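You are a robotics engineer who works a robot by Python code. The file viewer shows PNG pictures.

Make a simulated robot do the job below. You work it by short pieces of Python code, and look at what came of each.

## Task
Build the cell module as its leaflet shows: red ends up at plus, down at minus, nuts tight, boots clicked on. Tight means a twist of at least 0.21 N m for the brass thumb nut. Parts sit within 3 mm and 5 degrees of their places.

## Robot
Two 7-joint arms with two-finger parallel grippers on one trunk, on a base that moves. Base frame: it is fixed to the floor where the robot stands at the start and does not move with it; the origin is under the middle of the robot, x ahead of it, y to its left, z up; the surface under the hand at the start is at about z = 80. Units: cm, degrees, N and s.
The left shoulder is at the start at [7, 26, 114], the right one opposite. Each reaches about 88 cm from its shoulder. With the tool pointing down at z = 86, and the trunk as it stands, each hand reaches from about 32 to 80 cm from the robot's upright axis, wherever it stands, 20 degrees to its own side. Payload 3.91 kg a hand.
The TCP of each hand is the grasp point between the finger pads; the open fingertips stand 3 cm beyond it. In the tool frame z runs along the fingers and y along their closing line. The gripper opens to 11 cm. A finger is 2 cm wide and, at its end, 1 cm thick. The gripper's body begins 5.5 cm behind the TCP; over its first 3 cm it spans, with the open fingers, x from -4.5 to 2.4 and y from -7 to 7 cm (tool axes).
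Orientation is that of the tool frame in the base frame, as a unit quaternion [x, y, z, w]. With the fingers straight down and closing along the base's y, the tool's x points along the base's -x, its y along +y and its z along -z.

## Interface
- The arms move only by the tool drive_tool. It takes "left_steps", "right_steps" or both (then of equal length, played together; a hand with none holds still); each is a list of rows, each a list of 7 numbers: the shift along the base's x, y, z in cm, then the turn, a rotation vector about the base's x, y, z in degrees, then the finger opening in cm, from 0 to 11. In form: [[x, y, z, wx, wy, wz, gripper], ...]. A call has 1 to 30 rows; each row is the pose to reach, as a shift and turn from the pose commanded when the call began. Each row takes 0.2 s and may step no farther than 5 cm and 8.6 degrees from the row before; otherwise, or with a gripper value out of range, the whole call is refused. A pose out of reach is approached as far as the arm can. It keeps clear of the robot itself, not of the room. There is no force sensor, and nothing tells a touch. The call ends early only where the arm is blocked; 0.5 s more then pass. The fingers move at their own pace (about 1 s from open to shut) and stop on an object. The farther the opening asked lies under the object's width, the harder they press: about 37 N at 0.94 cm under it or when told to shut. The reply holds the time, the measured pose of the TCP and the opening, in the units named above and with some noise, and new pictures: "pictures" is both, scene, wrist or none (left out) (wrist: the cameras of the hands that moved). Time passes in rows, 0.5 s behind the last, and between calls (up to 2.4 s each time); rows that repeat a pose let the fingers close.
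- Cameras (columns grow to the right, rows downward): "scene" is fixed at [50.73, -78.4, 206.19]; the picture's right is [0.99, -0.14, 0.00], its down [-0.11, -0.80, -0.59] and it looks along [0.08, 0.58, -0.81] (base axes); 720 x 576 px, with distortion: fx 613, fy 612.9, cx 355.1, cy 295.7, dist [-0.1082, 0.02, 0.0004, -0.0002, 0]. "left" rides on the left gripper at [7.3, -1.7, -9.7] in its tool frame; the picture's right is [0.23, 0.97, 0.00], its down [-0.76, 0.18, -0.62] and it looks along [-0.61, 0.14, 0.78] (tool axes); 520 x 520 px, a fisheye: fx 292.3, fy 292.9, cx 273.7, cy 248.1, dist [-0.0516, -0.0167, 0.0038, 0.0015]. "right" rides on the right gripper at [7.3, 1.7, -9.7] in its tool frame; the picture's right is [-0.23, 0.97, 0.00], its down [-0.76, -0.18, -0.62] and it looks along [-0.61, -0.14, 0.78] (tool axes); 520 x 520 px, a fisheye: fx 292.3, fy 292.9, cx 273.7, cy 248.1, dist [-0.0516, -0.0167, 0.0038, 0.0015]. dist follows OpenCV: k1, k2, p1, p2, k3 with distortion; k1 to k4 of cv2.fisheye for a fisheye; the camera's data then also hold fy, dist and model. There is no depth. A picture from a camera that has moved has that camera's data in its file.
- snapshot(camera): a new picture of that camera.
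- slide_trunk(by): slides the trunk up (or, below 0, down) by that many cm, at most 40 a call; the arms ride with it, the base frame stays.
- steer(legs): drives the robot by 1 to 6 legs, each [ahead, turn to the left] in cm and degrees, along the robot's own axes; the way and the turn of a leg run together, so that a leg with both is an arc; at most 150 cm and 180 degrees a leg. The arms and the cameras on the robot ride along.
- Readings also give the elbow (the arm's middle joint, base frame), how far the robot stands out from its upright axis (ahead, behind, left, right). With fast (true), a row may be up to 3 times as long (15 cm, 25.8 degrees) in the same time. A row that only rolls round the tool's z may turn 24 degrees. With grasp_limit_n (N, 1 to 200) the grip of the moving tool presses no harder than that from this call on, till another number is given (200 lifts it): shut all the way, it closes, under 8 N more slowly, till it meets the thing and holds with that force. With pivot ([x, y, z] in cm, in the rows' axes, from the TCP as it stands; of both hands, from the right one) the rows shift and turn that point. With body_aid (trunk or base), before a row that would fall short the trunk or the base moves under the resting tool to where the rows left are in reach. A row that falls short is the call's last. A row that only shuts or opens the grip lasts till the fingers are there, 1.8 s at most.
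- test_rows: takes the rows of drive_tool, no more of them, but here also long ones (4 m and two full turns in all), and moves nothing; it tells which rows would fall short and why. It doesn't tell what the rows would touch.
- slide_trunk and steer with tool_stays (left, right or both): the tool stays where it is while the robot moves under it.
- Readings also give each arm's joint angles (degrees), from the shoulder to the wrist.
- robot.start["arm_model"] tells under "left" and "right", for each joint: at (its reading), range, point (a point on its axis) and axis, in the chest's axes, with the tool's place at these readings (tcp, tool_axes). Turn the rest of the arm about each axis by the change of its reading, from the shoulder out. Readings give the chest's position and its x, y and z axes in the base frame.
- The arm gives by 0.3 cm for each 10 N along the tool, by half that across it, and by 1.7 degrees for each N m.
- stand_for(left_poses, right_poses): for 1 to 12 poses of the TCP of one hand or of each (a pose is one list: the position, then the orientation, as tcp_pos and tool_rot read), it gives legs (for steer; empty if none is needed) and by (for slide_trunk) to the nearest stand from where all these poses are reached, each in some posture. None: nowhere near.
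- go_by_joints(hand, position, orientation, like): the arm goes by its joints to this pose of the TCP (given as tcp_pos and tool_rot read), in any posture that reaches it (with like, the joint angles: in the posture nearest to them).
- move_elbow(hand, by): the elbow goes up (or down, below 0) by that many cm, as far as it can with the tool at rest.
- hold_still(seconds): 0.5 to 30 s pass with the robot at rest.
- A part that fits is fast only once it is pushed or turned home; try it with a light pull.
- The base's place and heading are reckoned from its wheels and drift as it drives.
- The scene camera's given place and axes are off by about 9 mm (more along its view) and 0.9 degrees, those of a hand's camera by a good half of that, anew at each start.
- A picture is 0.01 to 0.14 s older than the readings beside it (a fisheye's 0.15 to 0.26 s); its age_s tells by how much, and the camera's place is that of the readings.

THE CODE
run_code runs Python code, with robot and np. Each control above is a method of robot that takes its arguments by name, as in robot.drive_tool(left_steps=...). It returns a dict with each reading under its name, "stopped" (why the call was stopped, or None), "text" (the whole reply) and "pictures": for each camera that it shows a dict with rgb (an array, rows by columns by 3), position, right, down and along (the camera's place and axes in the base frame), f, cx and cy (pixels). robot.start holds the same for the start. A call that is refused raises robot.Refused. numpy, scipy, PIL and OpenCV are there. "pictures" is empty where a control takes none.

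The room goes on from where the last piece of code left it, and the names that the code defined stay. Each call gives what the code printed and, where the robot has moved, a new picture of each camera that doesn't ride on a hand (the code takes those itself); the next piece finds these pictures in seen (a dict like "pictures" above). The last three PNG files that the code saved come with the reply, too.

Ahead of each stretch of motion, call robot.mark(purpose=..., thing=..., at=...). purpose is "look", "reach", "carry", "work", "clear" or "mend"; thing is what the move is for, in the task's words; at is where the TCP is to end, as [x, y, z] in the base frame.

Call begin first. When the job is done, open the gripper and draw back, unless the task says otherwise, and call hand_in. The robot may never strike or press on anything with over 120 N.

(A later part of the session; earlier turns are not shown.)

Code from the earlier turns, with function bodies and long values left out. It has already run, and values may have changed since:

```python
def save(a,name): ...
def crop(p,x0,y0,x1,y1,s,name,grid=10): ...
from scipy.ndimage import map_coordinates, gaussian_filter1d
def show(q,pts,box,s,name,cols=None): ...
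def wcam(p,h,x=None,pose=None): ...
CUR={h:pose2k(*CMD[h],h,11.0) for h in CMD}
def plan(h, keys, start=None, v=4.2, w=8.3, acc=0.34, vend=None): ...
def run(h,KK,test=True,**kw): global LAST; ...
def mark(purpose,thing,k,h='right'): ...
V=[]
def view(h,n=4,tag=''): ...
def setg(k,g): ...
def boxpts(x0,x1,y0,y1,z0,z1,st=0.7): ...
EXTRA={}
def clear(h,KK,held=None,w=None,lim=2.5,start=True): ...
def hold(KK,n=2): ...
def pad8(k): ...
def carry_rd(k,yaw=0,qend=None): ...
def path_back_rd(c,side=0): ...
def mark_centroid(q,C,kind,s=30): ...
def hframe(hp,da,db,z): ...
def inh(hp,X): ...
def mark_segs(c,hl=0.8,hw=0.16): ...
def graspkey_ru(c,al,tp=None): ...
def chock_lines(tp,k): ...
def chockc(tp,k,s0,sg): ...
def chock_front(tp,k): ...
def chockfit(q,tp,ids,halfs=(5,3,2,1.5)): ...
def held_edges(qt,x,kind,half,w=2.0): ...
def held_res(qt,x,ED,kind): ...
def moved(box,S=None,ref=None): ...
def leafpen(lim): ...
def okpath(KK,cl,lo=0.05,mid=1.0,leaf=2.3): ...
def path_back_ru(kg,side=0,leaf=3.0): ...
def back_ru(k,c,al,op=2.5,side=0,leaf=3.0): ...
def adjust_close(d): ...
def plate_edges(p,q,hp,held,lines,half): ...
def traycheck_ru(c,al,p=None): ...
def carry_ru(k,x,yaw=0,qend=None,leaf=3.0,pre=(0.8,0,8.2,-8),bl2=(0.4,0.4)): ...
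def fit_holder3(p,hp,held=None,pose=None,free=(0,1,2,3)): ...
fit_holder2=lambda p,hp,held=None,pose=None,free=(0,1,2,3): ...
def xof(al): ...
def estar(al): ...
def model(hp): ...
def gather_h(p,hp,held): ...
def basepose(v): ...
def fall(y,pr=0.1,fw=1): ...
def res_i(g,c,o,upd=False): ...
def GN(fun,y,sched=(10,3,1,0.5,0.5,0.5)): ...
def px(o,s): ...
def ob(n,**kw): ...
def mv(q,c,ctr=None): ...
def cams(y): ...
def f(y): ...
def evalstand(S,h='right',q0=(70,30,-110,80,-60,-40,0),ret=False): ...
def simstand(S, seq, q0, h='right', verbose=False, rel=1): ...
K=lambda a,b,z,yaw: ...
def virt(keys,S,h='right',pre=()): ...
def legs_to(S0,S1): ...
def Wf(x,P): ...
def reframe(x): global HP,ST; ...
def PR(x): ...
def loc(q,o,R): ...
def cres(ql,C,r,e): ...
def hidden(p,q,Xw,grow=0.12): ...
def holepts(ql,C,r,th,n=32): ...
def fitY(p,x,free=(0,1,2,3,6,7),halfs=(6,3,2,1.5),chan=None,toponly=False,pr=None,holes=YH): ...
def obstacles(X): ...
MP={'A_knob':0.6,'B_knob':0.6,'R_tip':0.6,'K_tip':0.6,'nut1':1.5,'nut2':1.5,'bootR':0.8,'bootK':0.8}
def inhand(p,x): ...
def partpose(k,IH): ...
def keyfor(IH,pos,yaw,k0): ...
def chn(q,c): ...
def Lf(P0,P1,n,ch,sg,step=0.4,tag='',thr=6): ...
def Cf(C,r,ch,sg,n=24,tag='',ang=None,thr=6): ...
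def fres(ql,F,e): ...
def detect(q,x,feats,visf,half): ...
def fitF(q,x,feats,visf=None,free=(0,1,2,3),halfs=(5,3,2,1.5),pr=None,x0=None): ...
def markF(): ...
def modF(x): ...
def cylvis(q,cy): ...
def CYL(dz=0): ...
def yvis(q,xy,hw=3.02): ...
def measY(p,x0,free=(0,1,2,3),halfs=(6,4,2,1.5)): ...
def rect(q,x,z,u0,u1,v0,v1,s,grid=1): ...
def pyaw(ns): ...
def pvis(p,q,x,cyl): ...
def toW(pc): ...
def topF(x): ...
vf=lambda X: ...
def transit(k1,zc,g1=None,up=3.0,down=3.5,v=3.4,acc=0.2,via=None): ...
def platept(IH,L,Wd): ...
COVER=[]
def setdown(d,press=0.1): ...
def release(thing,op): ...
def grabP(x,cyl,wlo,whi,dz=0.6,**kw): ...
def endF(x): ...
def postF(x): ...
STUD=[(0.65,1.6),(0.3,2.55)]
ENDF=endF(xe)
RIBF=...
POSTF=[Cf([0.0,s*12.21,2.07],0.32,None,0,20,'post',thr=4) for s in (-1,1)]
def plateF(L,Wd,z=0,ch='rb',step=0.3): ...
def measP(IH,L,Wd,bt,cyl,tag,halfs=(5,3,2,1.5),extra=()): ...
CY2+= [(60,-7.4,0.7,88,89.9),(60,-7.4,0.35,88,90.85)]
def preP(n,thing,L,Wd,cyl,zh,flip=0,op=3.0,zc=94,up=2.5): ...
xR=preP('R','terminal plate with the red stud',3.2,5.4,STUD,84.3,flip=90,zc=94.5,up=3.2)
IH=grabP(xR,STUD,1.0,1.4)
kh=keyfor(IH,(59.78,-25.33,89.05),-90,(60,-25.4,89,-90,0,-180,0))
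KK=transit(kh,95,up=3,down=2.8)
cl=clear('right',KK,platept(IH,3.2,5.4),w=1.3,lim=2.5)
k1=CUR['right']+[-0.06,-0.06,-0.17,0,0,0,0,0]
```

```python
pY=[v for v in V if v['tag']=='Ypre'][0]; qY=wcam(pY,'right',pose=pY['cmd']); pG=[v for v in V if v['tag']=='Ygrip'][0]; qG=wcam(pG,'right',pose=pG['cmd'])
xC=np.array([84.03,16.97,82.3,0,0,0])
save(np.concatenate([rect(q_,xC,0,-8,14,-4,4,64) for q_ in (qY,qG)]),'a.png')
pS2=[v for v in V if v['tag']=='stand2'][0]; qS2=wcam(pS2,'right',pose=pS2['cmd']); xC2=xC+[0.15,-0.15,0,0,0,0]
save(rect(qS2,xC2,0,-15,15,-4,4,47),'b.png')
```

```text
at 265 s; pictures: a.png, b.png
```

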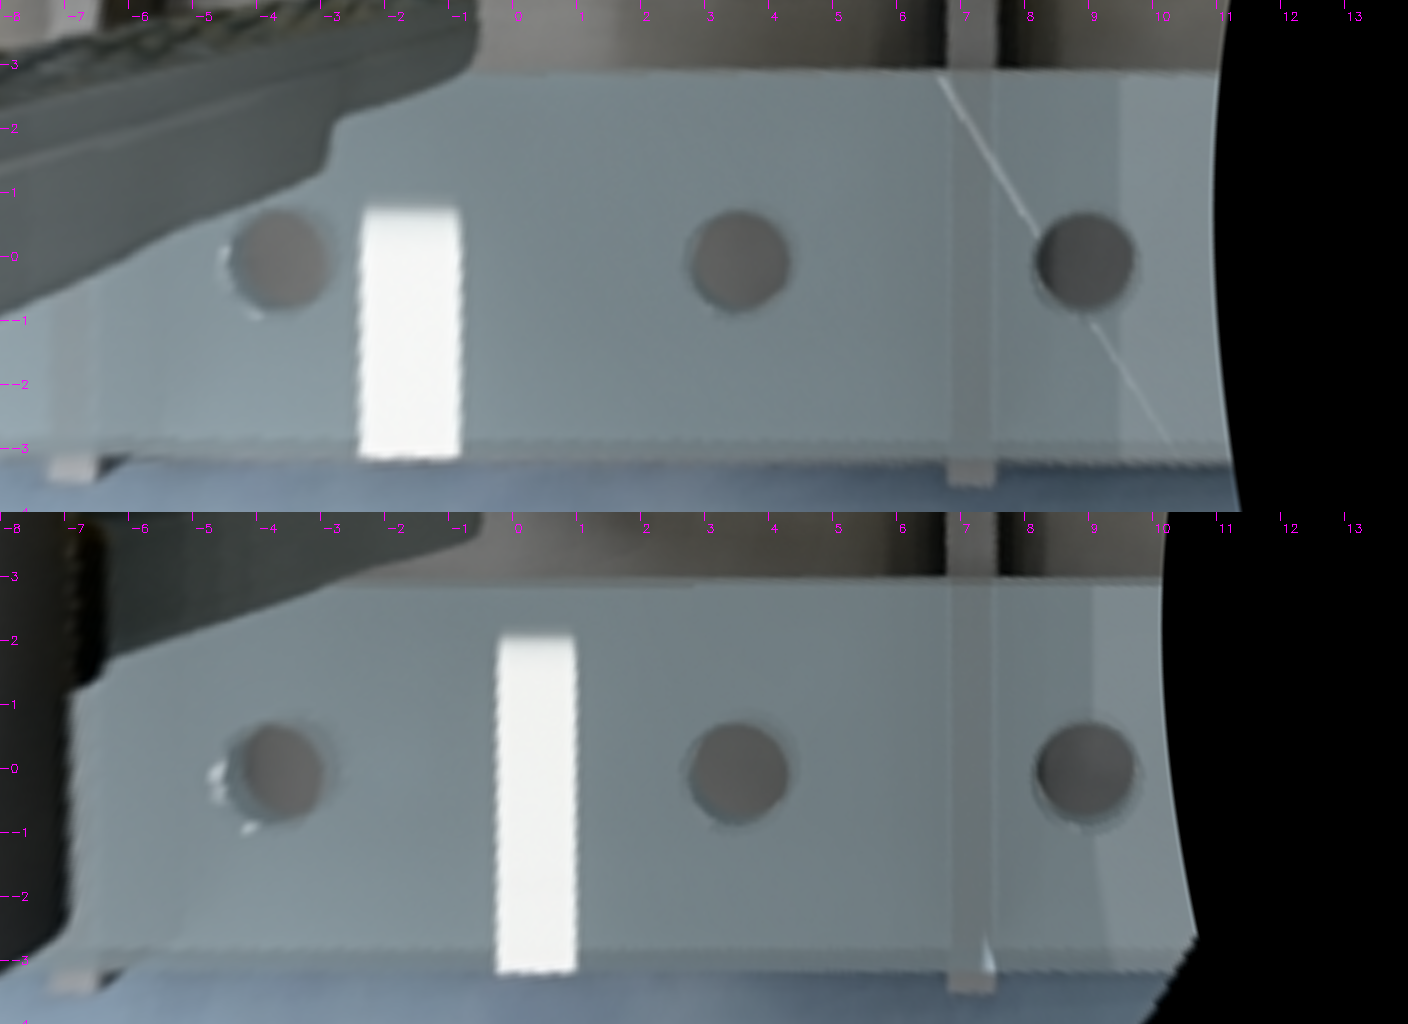

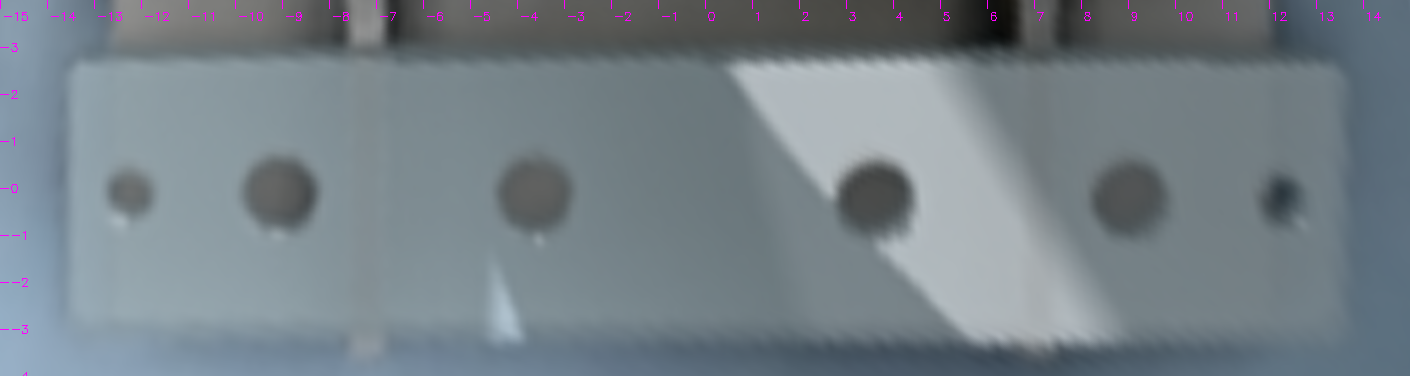

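```python
COVER.append((-27.2,-23.6)); CY2+= [(60,-25.4,0.7,88,89.9),(60,-25.4,0.35,88,90.85)]
release('terminal plate with the red stud',2.6)
kg=np.array([83.95,16.87,84.6,0,0,-180,7.5,0]); mark('reach','clear cover',np.r_[kg[:2],81.85,kg[3:]])
k0=CUR['right'].copy()
KK=hold(plan('right',[list(k0+[0,0,6.5,0,0,0,0,0])+[(0.5,0.2)],(68,-2,95,-55,0,-180,5,0,(0.6,0.6)),list(kg+[0,0,6,0,0,0,0,0])+[(0.35,0.65)],kg],v=3.6,acc=0.2),2)
cl=clear('right',KK,w=7.5,lim=4); print(len(KK),cl); assert all(v[0]>2 for k,v in cl.items() if 3<v[1]<len(KK)-6); run('right',KK)
p=view('right',8,'Cpre'); q=wcam(p,'right',pose=p['cmd']); crop(q,100,0,460,320,3.6,'a.png',20); xC=np.array([83.95,16.87,82.3,0,0,0]); save(rect(q,xC,0,-8,14,-4,4,64),'b.png')
```

```text
t=266.0 n=1 err [-0.2  -0.49  0.09] [-0.1  -0.06 -0.26] grip 2.55 q [  24.   94. -134.   85.   20.    8.   50.] trunk 140.13 
23 {('finger', 'post'): (3.78, 0.0), ('finger', 'cells'): (0.99, 0.0), ('finger', 'yellow'): (0.6, 0.0), ('finger', 'knobs'): (2.77, 1.0), ('finger', 'cover'): (2.24, 21.0)}
t=270.6 n=23 err [-0.11 -0.31  0.15] [ 0.14  0.09 -0.26] grip 7.43 q [ 47.  55. -65.  44. -65.  -7. -57.] trunk 140.17
at 271 s; pictures: scene, a.png, b.png
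```

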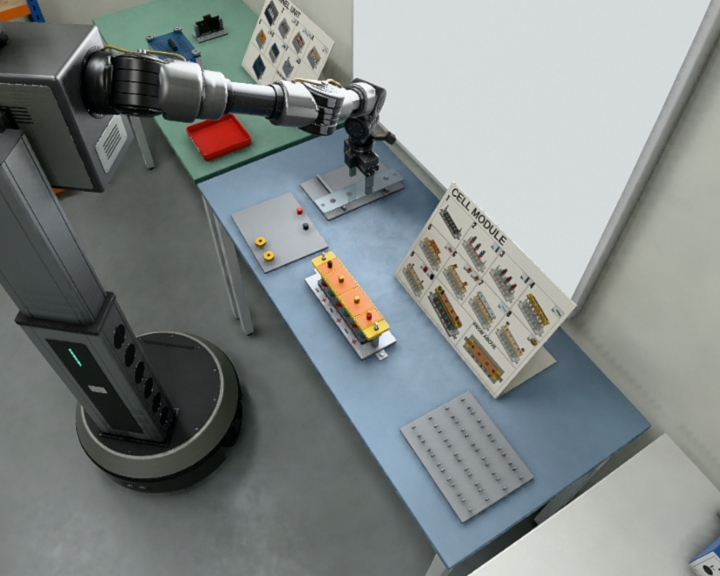

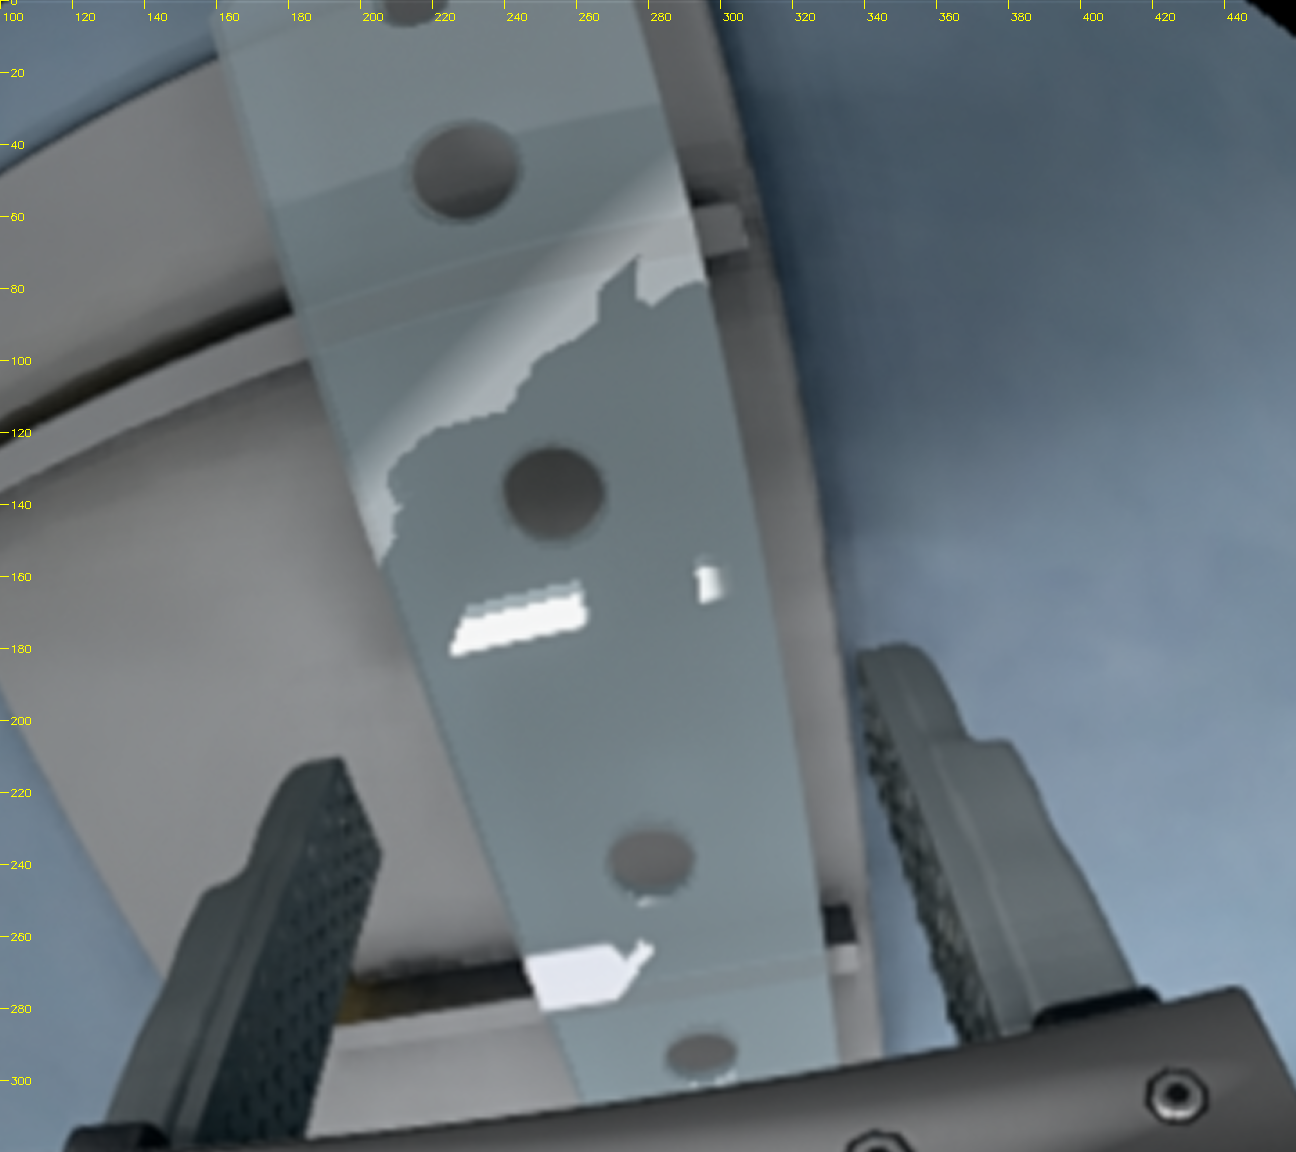

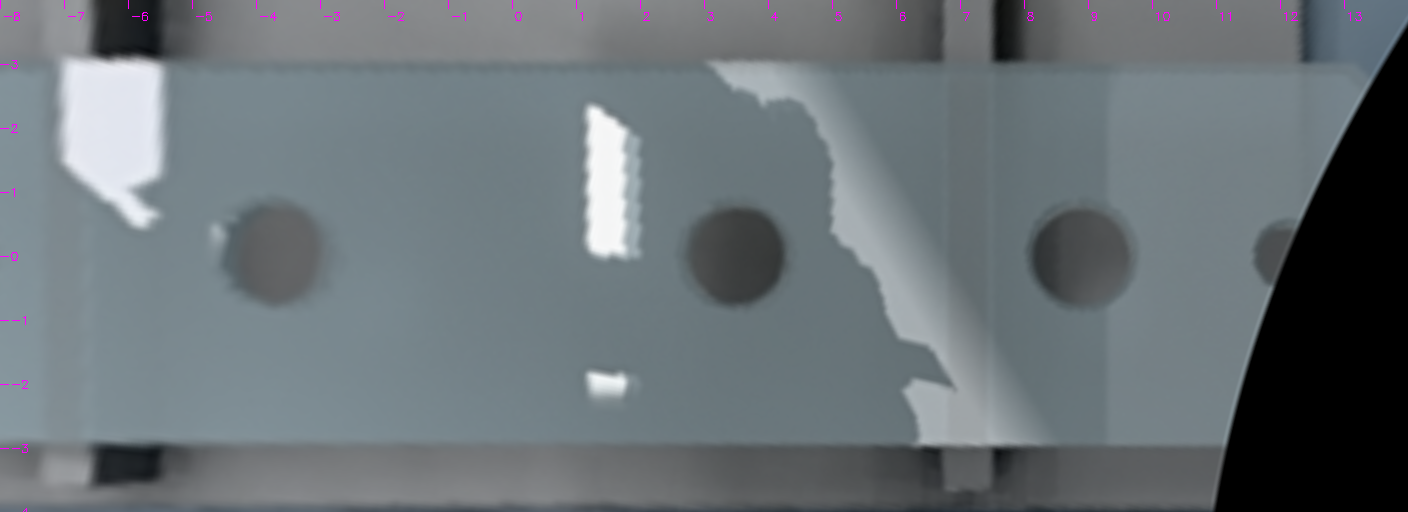

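```python
def covF(x):
    F=[Cf([u,0,-x[8]/2],x[7],'B',1,20,'hole',thr=4) for u in (-9,-3.6,3.6,9)]
    F+=[Lf([-12.8,s*x[6],0],[12.8,s*x[6],0],[0,s,0],'rb',1,0.4,'edge%+d'%s,3) for s in (-1,1)]
    return F
xc,E,st,sd=fitF(q,np.r_[83.87,16.92,82.3,0,0,0,2.95,0.76,0.4],covF,lambda X:~hidden(p,q,X),free=(0,1,2,3,6,7),halfs=(3,2,1.5)); print(xc.round(2),st,sd.round(2))
CHO=[np.array([u,0,0.]) for u in (-9,-3.6,3.6,9)]
for pp in (p,pG,pY):
    x2,E2,_,res=fitY(pp,np.r_[xc[:6],0.8,0.3],free=(0,1,2,3,6,7),halfs=(3,2,1.5),chan=pp['rgb'][...,2],holes=CHO); print(x2.round(2),res)
for q_ in (q,qY,qG):
    b=rect(q_,xc[:6],0,4.5,6.5,-3.6,3.6,50,0) if q_ is not q else rect(q_,xc[:6],0,9.8,10.6,-3.6,3.6,50,0)
    pr_=b.astype(float).mean(1); v=3.6-np.arange(len(pr_))/50; g=np.linalg.norm(gaussian_filter1d(pr_,1.5,axis=0,order=1),axis=1)
    pk=[i for i in range(1,len(g)-1) if g[i]>g[i-1] and g[i]>=g[i+1] and g[i]>0.35 and abs(v[i])>2.3]; c=PR(xc)[1].T@(q_['position']-PR(xc)[0]); print(c.round(1),[(round(v[i],2),round(g[i],1)) for i in pk])
show(q,E,(130,0,400,310),4.3,'a.png')
```

```text
[83.84 16.88 82.55 -0.14  0.    0.    2.94  0.77  0.4 ] {'hole': (61, 0.06, 0.24), 'edge-1': (44, -0.04, 0.09), 'edge+1': (39, 0.03, 0.09)} [0.01 0.   0.02 0.03 0.01 0.01]
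numpy/_core/fromnumeric.py:3860: RuntimeWarning: Mean of empty slice.
  return _methods._mean(a, axis=axis, dtype=dtype,
numpy/_core/_methods.py:144: RuntimeWarning: invalid value encountered in scalar divide
  ret = ret.dtype.type(ret / rcount)
[83.85 16.89 82.35 -0.32  0.    0.    0.77 -0.  ] nan
[83.96 16.9  82.35  0.08  0.    0.    0.78 -0.  ] nan
[83.97 16.89 82.29 -0.06  0.    0.    0.78 -0.  ] nan
[ 7.9 -2.2 15.3] [(np.float64(2.94), np.float64(1.9)), (np.float64(2.8), np.float64(3.0)), (np.float64(-2.94), np.float64(10.6)), (np.float64(-3.06), np.float64(0.5)), (np.float64(-3.54), np.float64(0.6))]
[ 8.1  6.3 16.2] [(np.float64(3.48), np.float64(0.4)), (np.float64(3.22), np.float64(0.7)), (np.float64(3.08), np.float64(17.0)), (np.float64(-2.64), np.float64(2.9)), (np.float64(-2.94), np.float64(5.5)), (np.float64(-3.22), np.float64(1.4)), (np.float64(-3.54), np.float64(0.9))]
[ 7.9  6.4 12.4] [(np.float64(3.16), np.float64(15.1)), (np.float64(-2.54), np.float64(3.2)), (np.float64(-2.88), np.float64(7.6)), (np.float64(-3.04), np.float64(1.3)), (np.float64(-3.16), np.float64(1.1)), (np.float64(-3.38), np.float64(0.4)), (np.float64(-3.52), np.float64(0.7))]
at 271 s; pictures: a.png
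```

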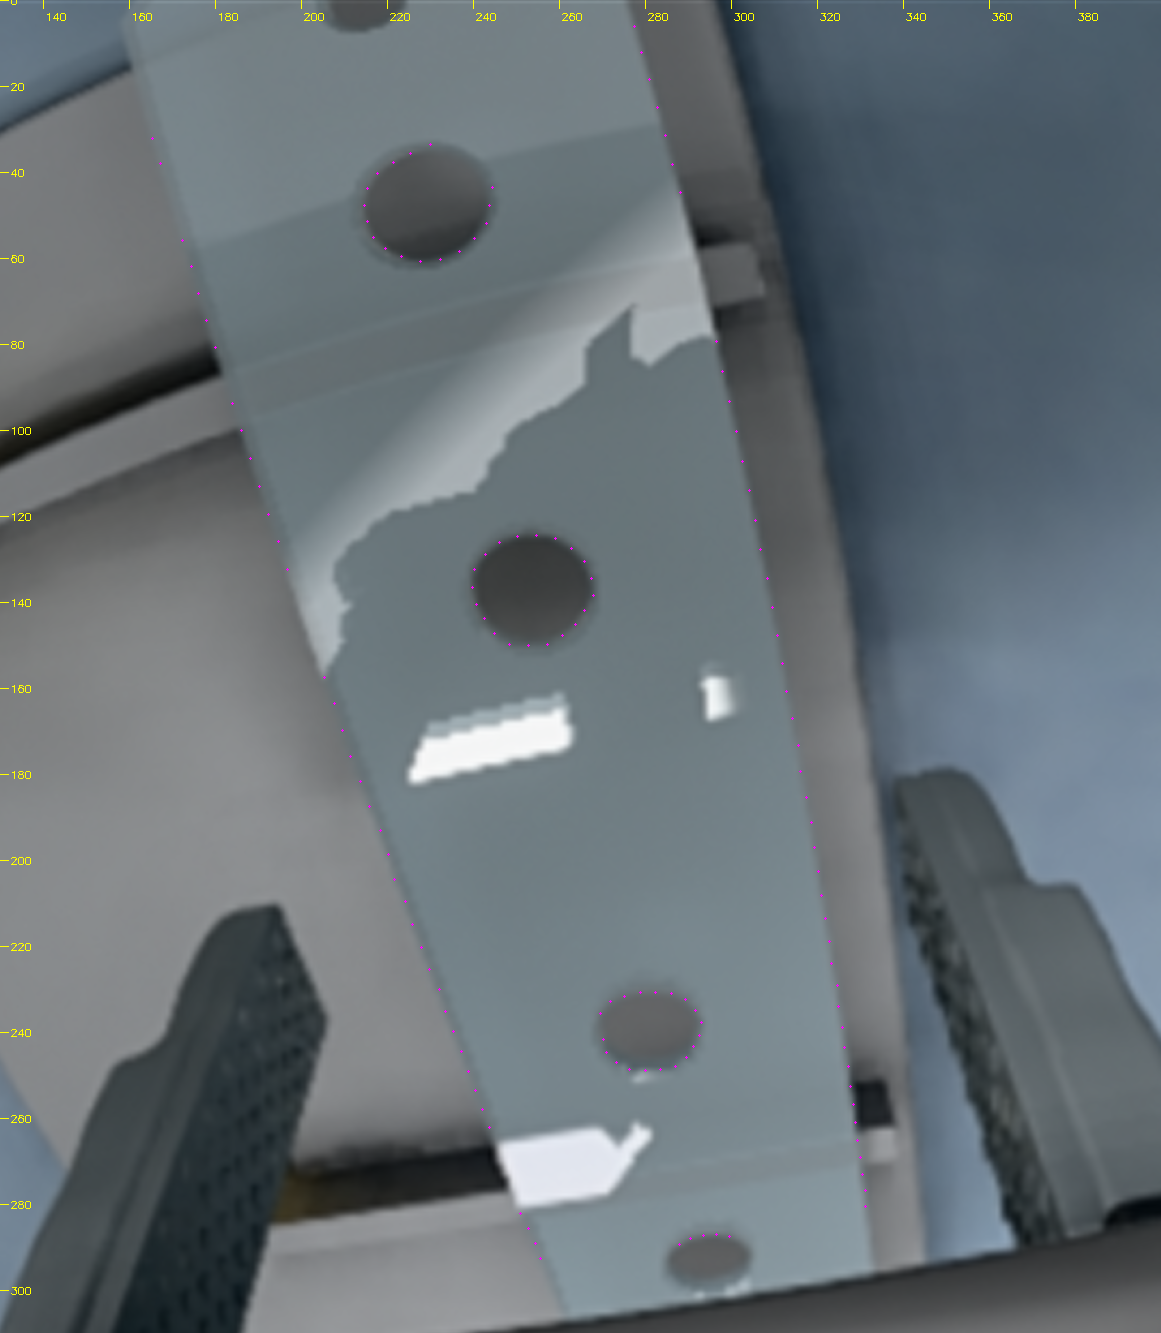

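```python
k0=CUR['right'].copy(); kg=k0.copy(); kg[:4]=[83.84,16.88,81.97,-0.14]; D=kg-k0; Dz=np.zeros(8); Dz[2]=D[2]; D[2]=0
KK=np.array([k0+D*s+Dz*t for s,t in ((0.6,0.12),(1,0.4),(1,0.72),(1,0.93),(1,1),(1,1))]+[setg(kg,0)]); run('right',KK)
p=view('right',8,'Cgrip'); q=wcam(p,'right',pose=p['cmd']); xc[8]=0.46; xc[2]=82.58
xg,E,st,sd=fitF(q,xc,covF,lambda X:~hidden(p,q,X),free=(0,1,2,3),halfs=(3,2,1.5)); print(xg.round(2),st,sd.round(2)); IHC=inhand(p,xg); print(IHC[0].round(2))
xg2,_,st,sd=fitF(q,xg,covF,lambda X:~hidden(p,q,X),free=(0,1,2,3,5),halfs=(1.5,)); print(xg2.round(2),st,sd.round(2))
show(q,E,(120,0,400,310),4.3,'a.png')
```

```text
t=273.4 n=7 err [ 0.02 -0.22  0.05] [ 0.14  0.09 -0.12] grip 5.82 q [ 46.  51. -67.  36. -62.  -4. -61.] trunk 140.17 
[83.82 16.87 82.59 -0.25  0.    0.    2.94  0.77  0.46] {'hole': (51, -0.01, 0.33), 'edge-1': (20, 0.01, 0.09), 'edge+1': (22, 0.02, 0.2)} [0.01 0.01 0.01 0.05]
[-0.02  0.01  2.38]
[83.82 16.87 82.59 -0.26  0.   -0.01  2.94  0.77  0.46] {'hole': (50, 0.01, 0.33), 'edge-1': (19, 0.01, 0.09), 'edge+1': (22, 0.02, 0.21)} [0.01 0.01 0.01 0.05 0.13]
at 273 s; pictures: scene, a.png
```

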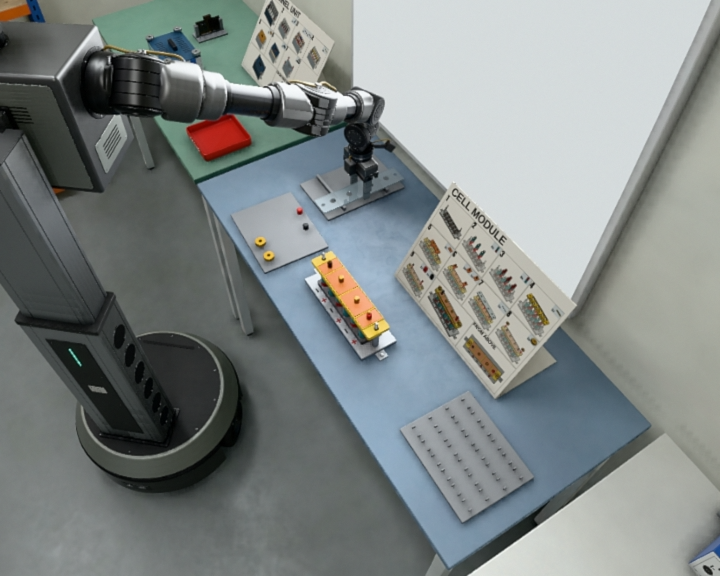

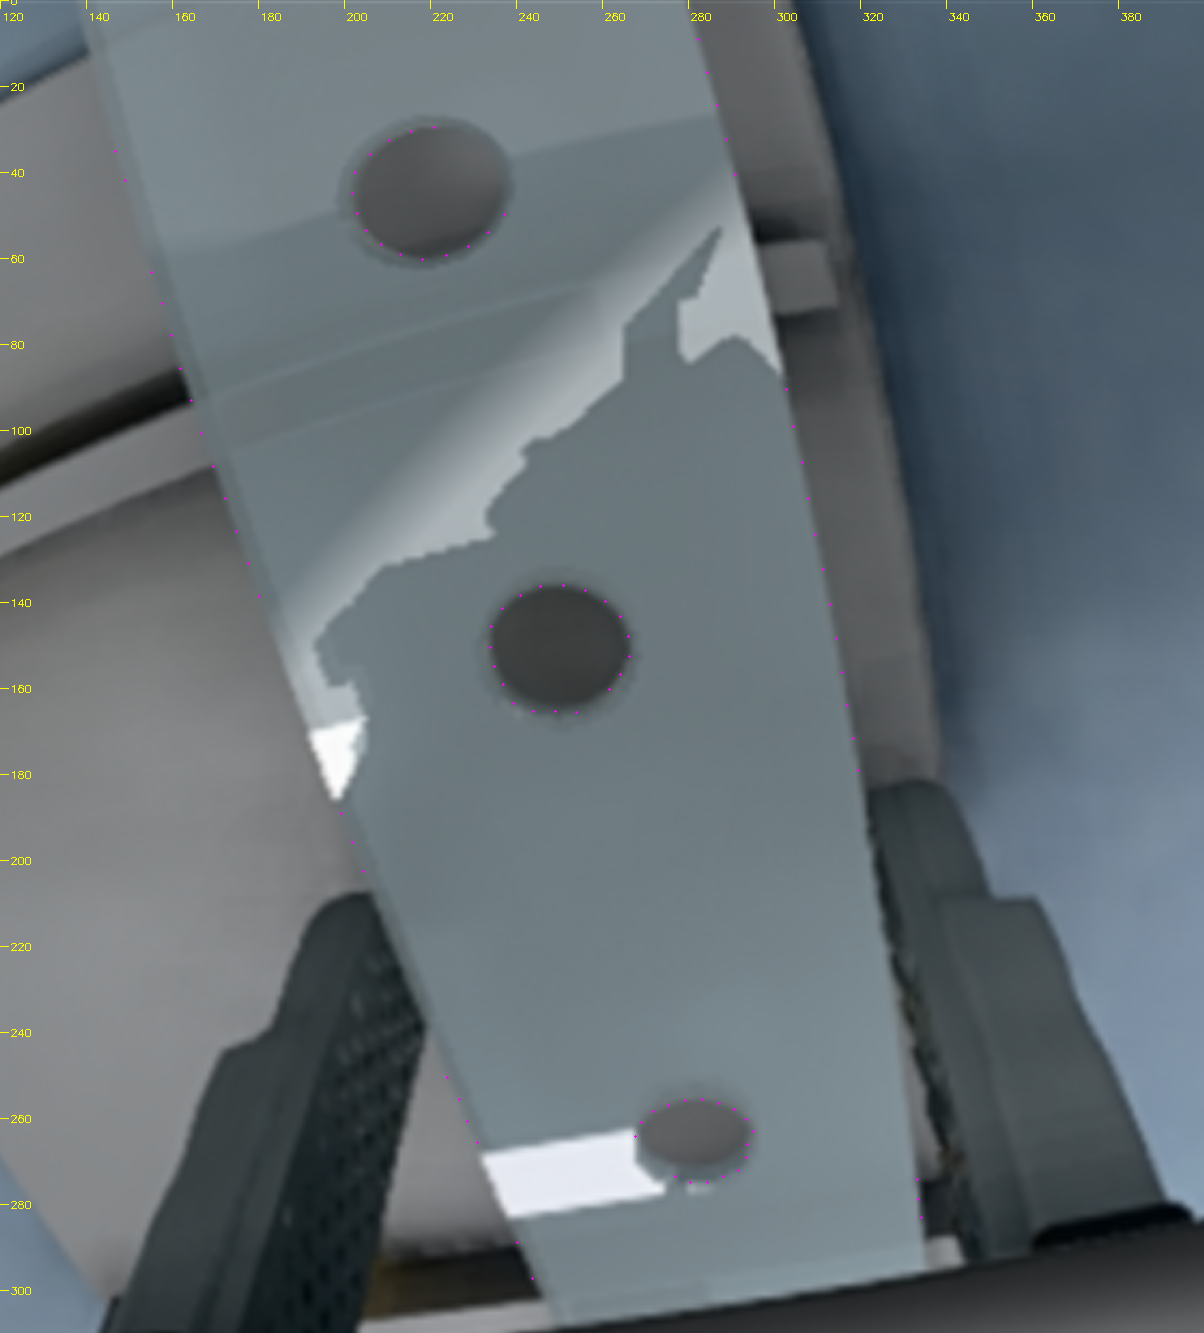

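```python
del EXTRA['cover']; heldC=IHC[0]+boxpts(-13.5,13.5,-2.95,2.95,-0.5,0,0.6)@IHC[1].T
k0=CUR['right'].copy(); kh=keyfor(IHC,(59.87,-16.32,92.0),-89.95,(60,-16.4,91,-90,0,-180,0)); mark('carry','clear cover',kh-[0,0,3.1,0,0,0,0,0])
KK=hold(plan('right',[list(k0+[0,0,9,0,0,0,0,0])+[(0.7,0.35)],(68,3,95.5,-58,0,-180,0,0,(0.6,0.6)),list(kh+[0,0,3.6,0,0,0,0,0])+[(0.35,0.6)],kh],v=3.4,acc=0.2),2)
cl=clear('right',KK,heldC,w=6,lim=4); print(len(KK),cl); assert all(v[0]>2 for k,v in cl.items() if 3<v[1]<len(KK)-6); run('right',KK)
p=view('right',8,'Chover'); q=wcam(p,'right',pose=p['cmd']); crop(q,120,0,400,310,4.3,'a.png',20)
```

```text
22 {('finger', 'table'): (1.97, 0.0), ('held', 'table'): (2.09, 0.0), ('held', 'wall'): (3.67, 2.0), ('held', 'mat'): (3.5, 0.0), ('held', 'knobs'): (0.65, 20.0), ('held', 'post'): (1.35, 22.0), ('finger', 'cells'): (3.1, 22.0), ('finger', 'yellow'): (3.08, 22.0), ('finger', 'knobs'): (3.47, 22.0), ('held', 'cells'): (3.2, 20.0), ('held', 'yellow'): (3.2, 20.0)}
t=277.9 n=22 err [-0.05 -0.18  0.11] [-0.02  0.26 -0.36] grip 5.82 q [  13.  102. -105.  104.    2.   -2.   47.] trunk 140.01
at 278 s; pictures: scene, a.png
```

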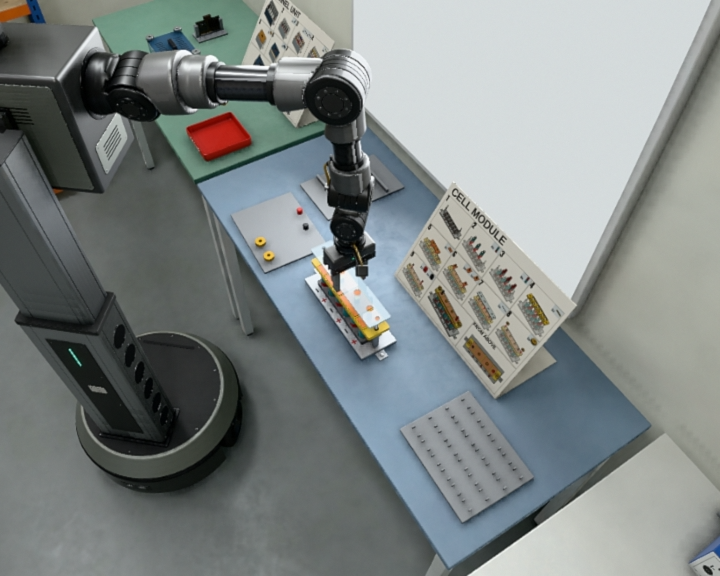

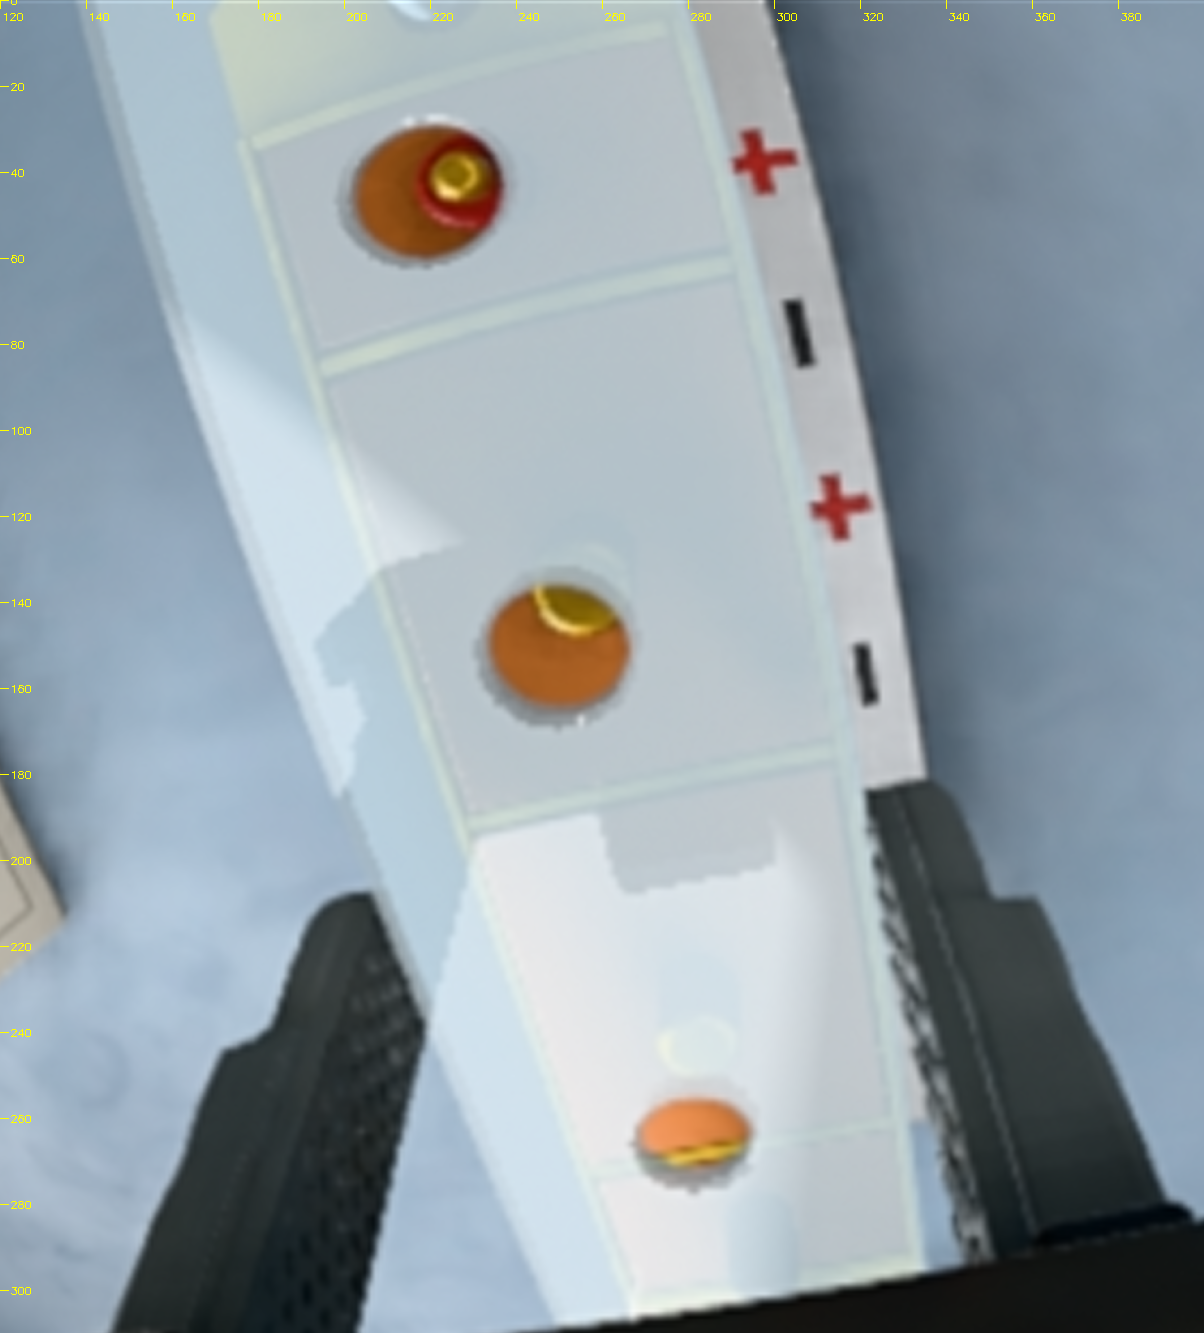

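```python
def lowF():
    F=[Lf([s*2.89,-10.6,0.41],[s*2.89,10.6,0.41],[s,0,0],'gb',-1,0.4,'side%+d'%s,1.5) for s in (1,)]
    F+=[Lf([-2.4,c+s*0.125,0.33],[2.4,c+s*0.125,0.33],[0,s,0],'gb',-1,0.3,'rib%g'%c,1.5) for c in (0,-7.2) for s in (-1,1)]
    for G in markF()+[Lf([-4.97,-13.5,-1.286],[-4.97,13.5,-1.286],[-1,0,0],'R',-1,0.5,'front')]:
        G=dict(G); 
        for k in ('P0','P1','X'): G[k]=G[k]-[0,0,5.59]
        F.append(G)
    return F
def measC(p,x0,halfs=(4,3,2,1.5)):
    q=wcam(p,'right',pose=p['cmd']); xp=partpose(p['k'],IHC); o,R=PR(xp); c=R.T@(q['position']-o)
    def vf(X):
        Xl=(X-o)@R; P=c+(Xl-c)*((0-c[2])/(Xl[:,2]-c[2]))[:,None]
        return ((P[:,1]<-3.0)|(X[:,2]>86))&~hidden(p,q,X)
    xm,E,st,sd=fitF(q,x0,lowF(),vf,halfs=halfs); print('module',xm[:4].round(2),st,sd.round(3))
    xs,E3,st,sd=fitF(q,np.r_[xm[:6],0.3],lambda x:[Cf([0,-9,2.6],x[6],'G',-1,20,'tip',thr=8)],None,free=(0,1,6),halfs=(3,2,1.5)); print('by stud tip',xs[:2].round(2),xs[6].round(2),st)
    FC=[Cf([u,0,-0.23],0.77,'B',1,20,'hole',thr=4) for u in (-3.6,3.6,9)]+[Lf([-12.8,s*2.94,0],[12.8,s*2.94,0],[0,s,0],'G',-1,0.4,'edge%+d'%s,3) for s in (1,)]
    xv,E2,st,sd=fitF(q,xp,FC,lambda X:~hidden(p,q,X),free=(0,1,2,3,5),halfs=(2,1.5)); print('cover',xp.round(2),'seen',xv.round(2),st)
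    show(q,E+E2+E3,(120,0,400,310),4.3,'a.png'); return xm,xp,xs
xm,xp,xs=measC(p,np.array([59.87,-16.32,87.95,0,0,0]))
```

```text
module [ 59.82 -16.43  87.85   0.04] {'side+1': (51, -0.02, 0.09), 'rib0': (32, -0.08, 0.14), 'rib-7.2': (34, 0.02, 0.09), 'mark': (60, -0.03, 0.22), 'front': (32, -0.33, 0.33)} [0.005 0.004 0.013 0.038]
by stud tip [ 59.77 -16.54] 0.27 {'tip': (20, 0.01, 0.26)}
cover [ 59.87 -16.32  92.   -89.95   0.     0.  ] seen [ 59.88 -16.33  91.95 -89.9    0.    -0.12] {'hole': (50, -0.24, 0.3), 'edge+1': (37, -0.03, 0.06)}
at 278 s; pictures: a.png
```

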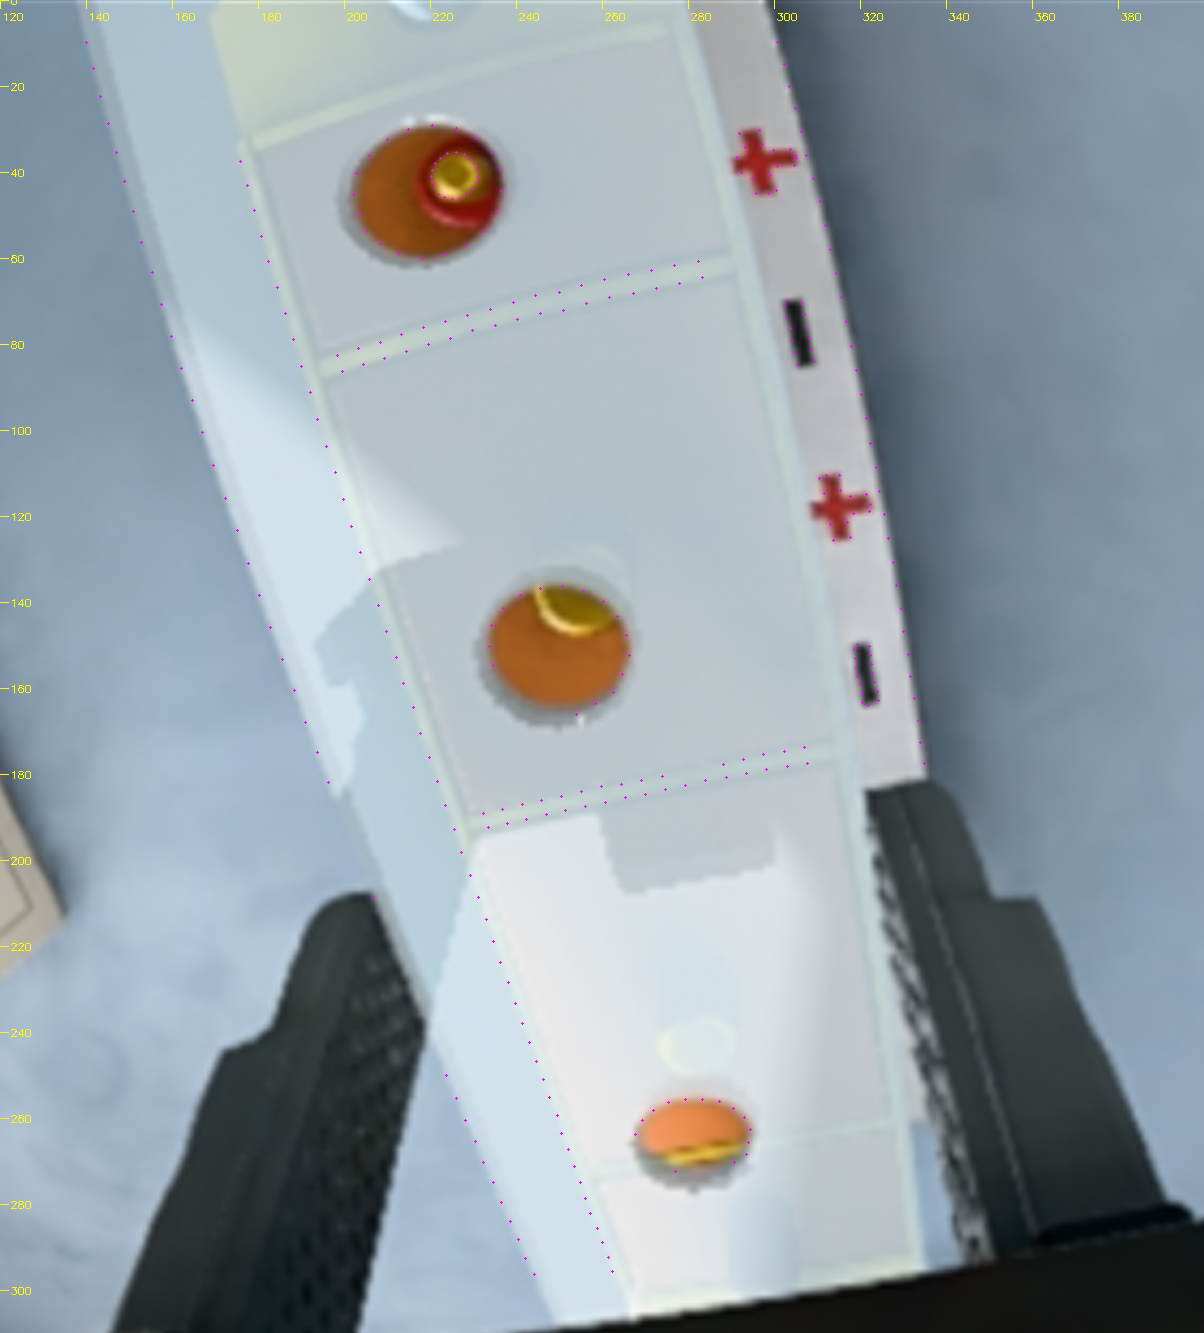

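```python
k1=keyfor(IHC,(59.81,-16.44,92.0),-89.97,CUR['right'])
run('right',np.array([k1+[0,0,z,0,0,0,0,0] for z in (-0.1,-0.45,-0.9,-1.3,-1.55,-1.55,-1.55)]))
p=view('right',8,'Chover2'); xm,xp,xs=measC(p,xm,halfs=(3,2,1.5))
```

```text
t=279.4 n=7 err [-0.01 -0.24  0.17] [-0.02  0.26 -0.34] grip 5.82 q [  13.   99. -106.  102.    3.   -2.   48.] trunk 140.01 
module [ 59.86 -16.39  87.88  -0.02] {'side+1': (46, -0.02, 0.09), 'rib0': (7, 0.19, 0.21), 'rib-7.2': (34, -0.15, 0.19), 'mark': (61, 0.01, 0.23), 'front': (30, -0.34, 0.34)} [0.005 0.005 0.016 0.039]
by stud tip [ 59.83 -16.49] 0.27 {'tip': (20, 0.04, 0.25)}
cover [ 59.81 -16.44  90.45 -89.97   0.     0.  ] seen [ 59.82 -16.44  90.39 -89.92   0.    -0.12] {'hole': (50, -0.15, 0.26), 'edge+1': (37, -0.04, 0.06)}
at 279 s; pictures: scene, a.png
```

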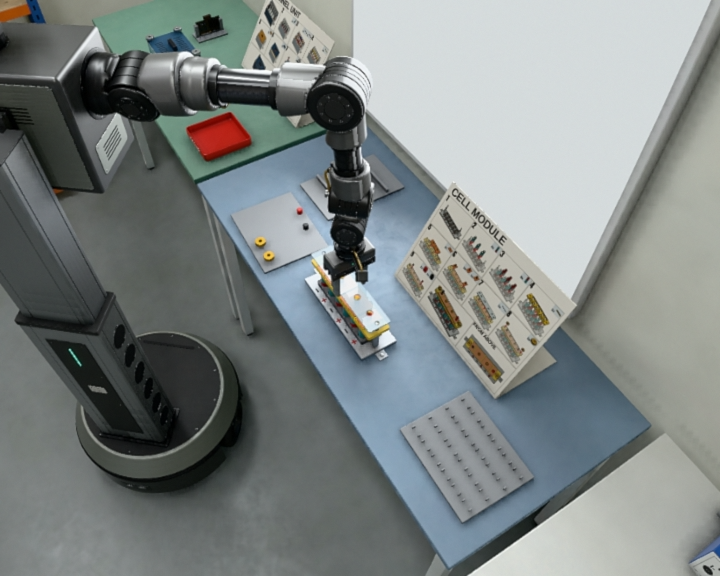

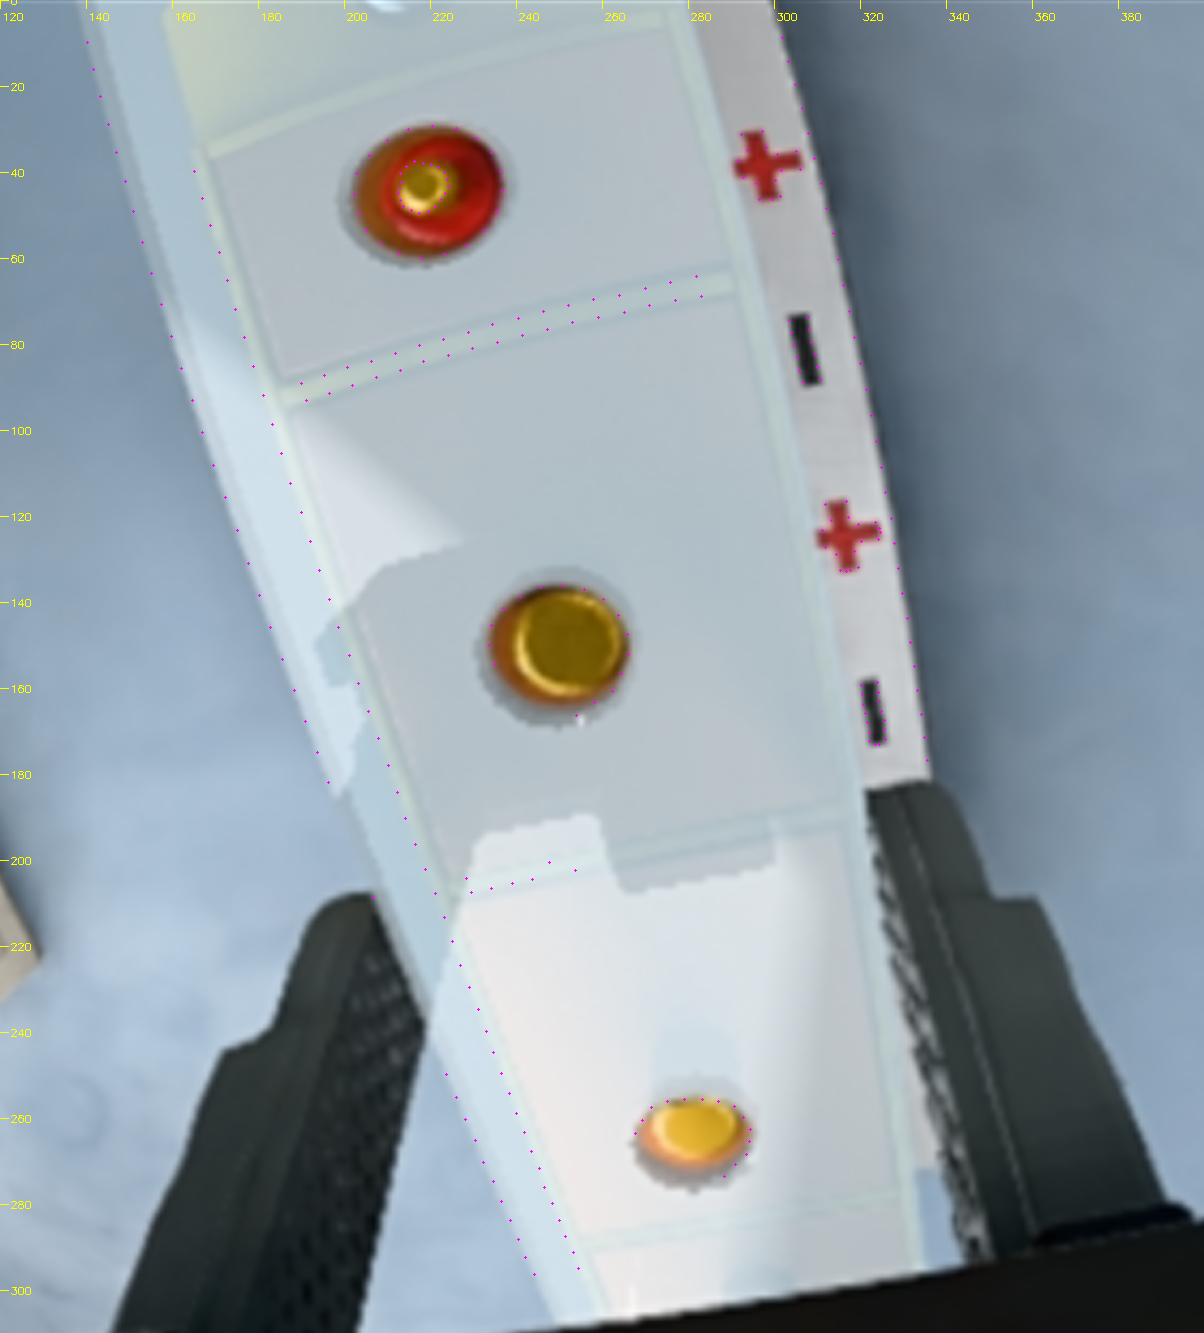

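```python
k1=CUR['right']+[0.04,0.03,0,0,0,0,0,0]
run('right',np.array([k1+[0,0,z,0,0,0,0,0] for z in (-0.1,-0.35,-0.65,-1.0,-1.35,-1.58,-1.62,-1.62)]))
p=view('right',8,'Cseat'); xm,xp,xs=measC(p,xm,halfs=(3,2,1.5))
```

```text
t=281.1 n=8 err [-0.03 -0.25  0.24] [ 0.07  0.32 -0.34] grip 5.82 q [  12.   97. -107.   99.    4.   -2.   48.] trunk 140.02 
module [ 59.87 -16.38  87.7    0.07] {'side+1': (36, 0.01, 0.12), 'rib-7.2': (18, -0.15, 0.17), 'mark': (57, 0.0, 0.19), 'front': (27, -0.35, 0.35)} [0.005 0.005 0.015 0.042]
by stud tip [ 59.85 -16.46] 0.25 {'tip': (19, 0.01, 0.29)}
cover [ 59.85 -16.41  88.83 -89.97   0.     0.  ] seen [ 59.85 -16.42  88.81 -89.8    0.     0.2 ] {'hole': (43, -0.27, 0.33), 'edge+1': (37, -0.05, 0.08)}
at 281 s; pictures: scene, a.png
```

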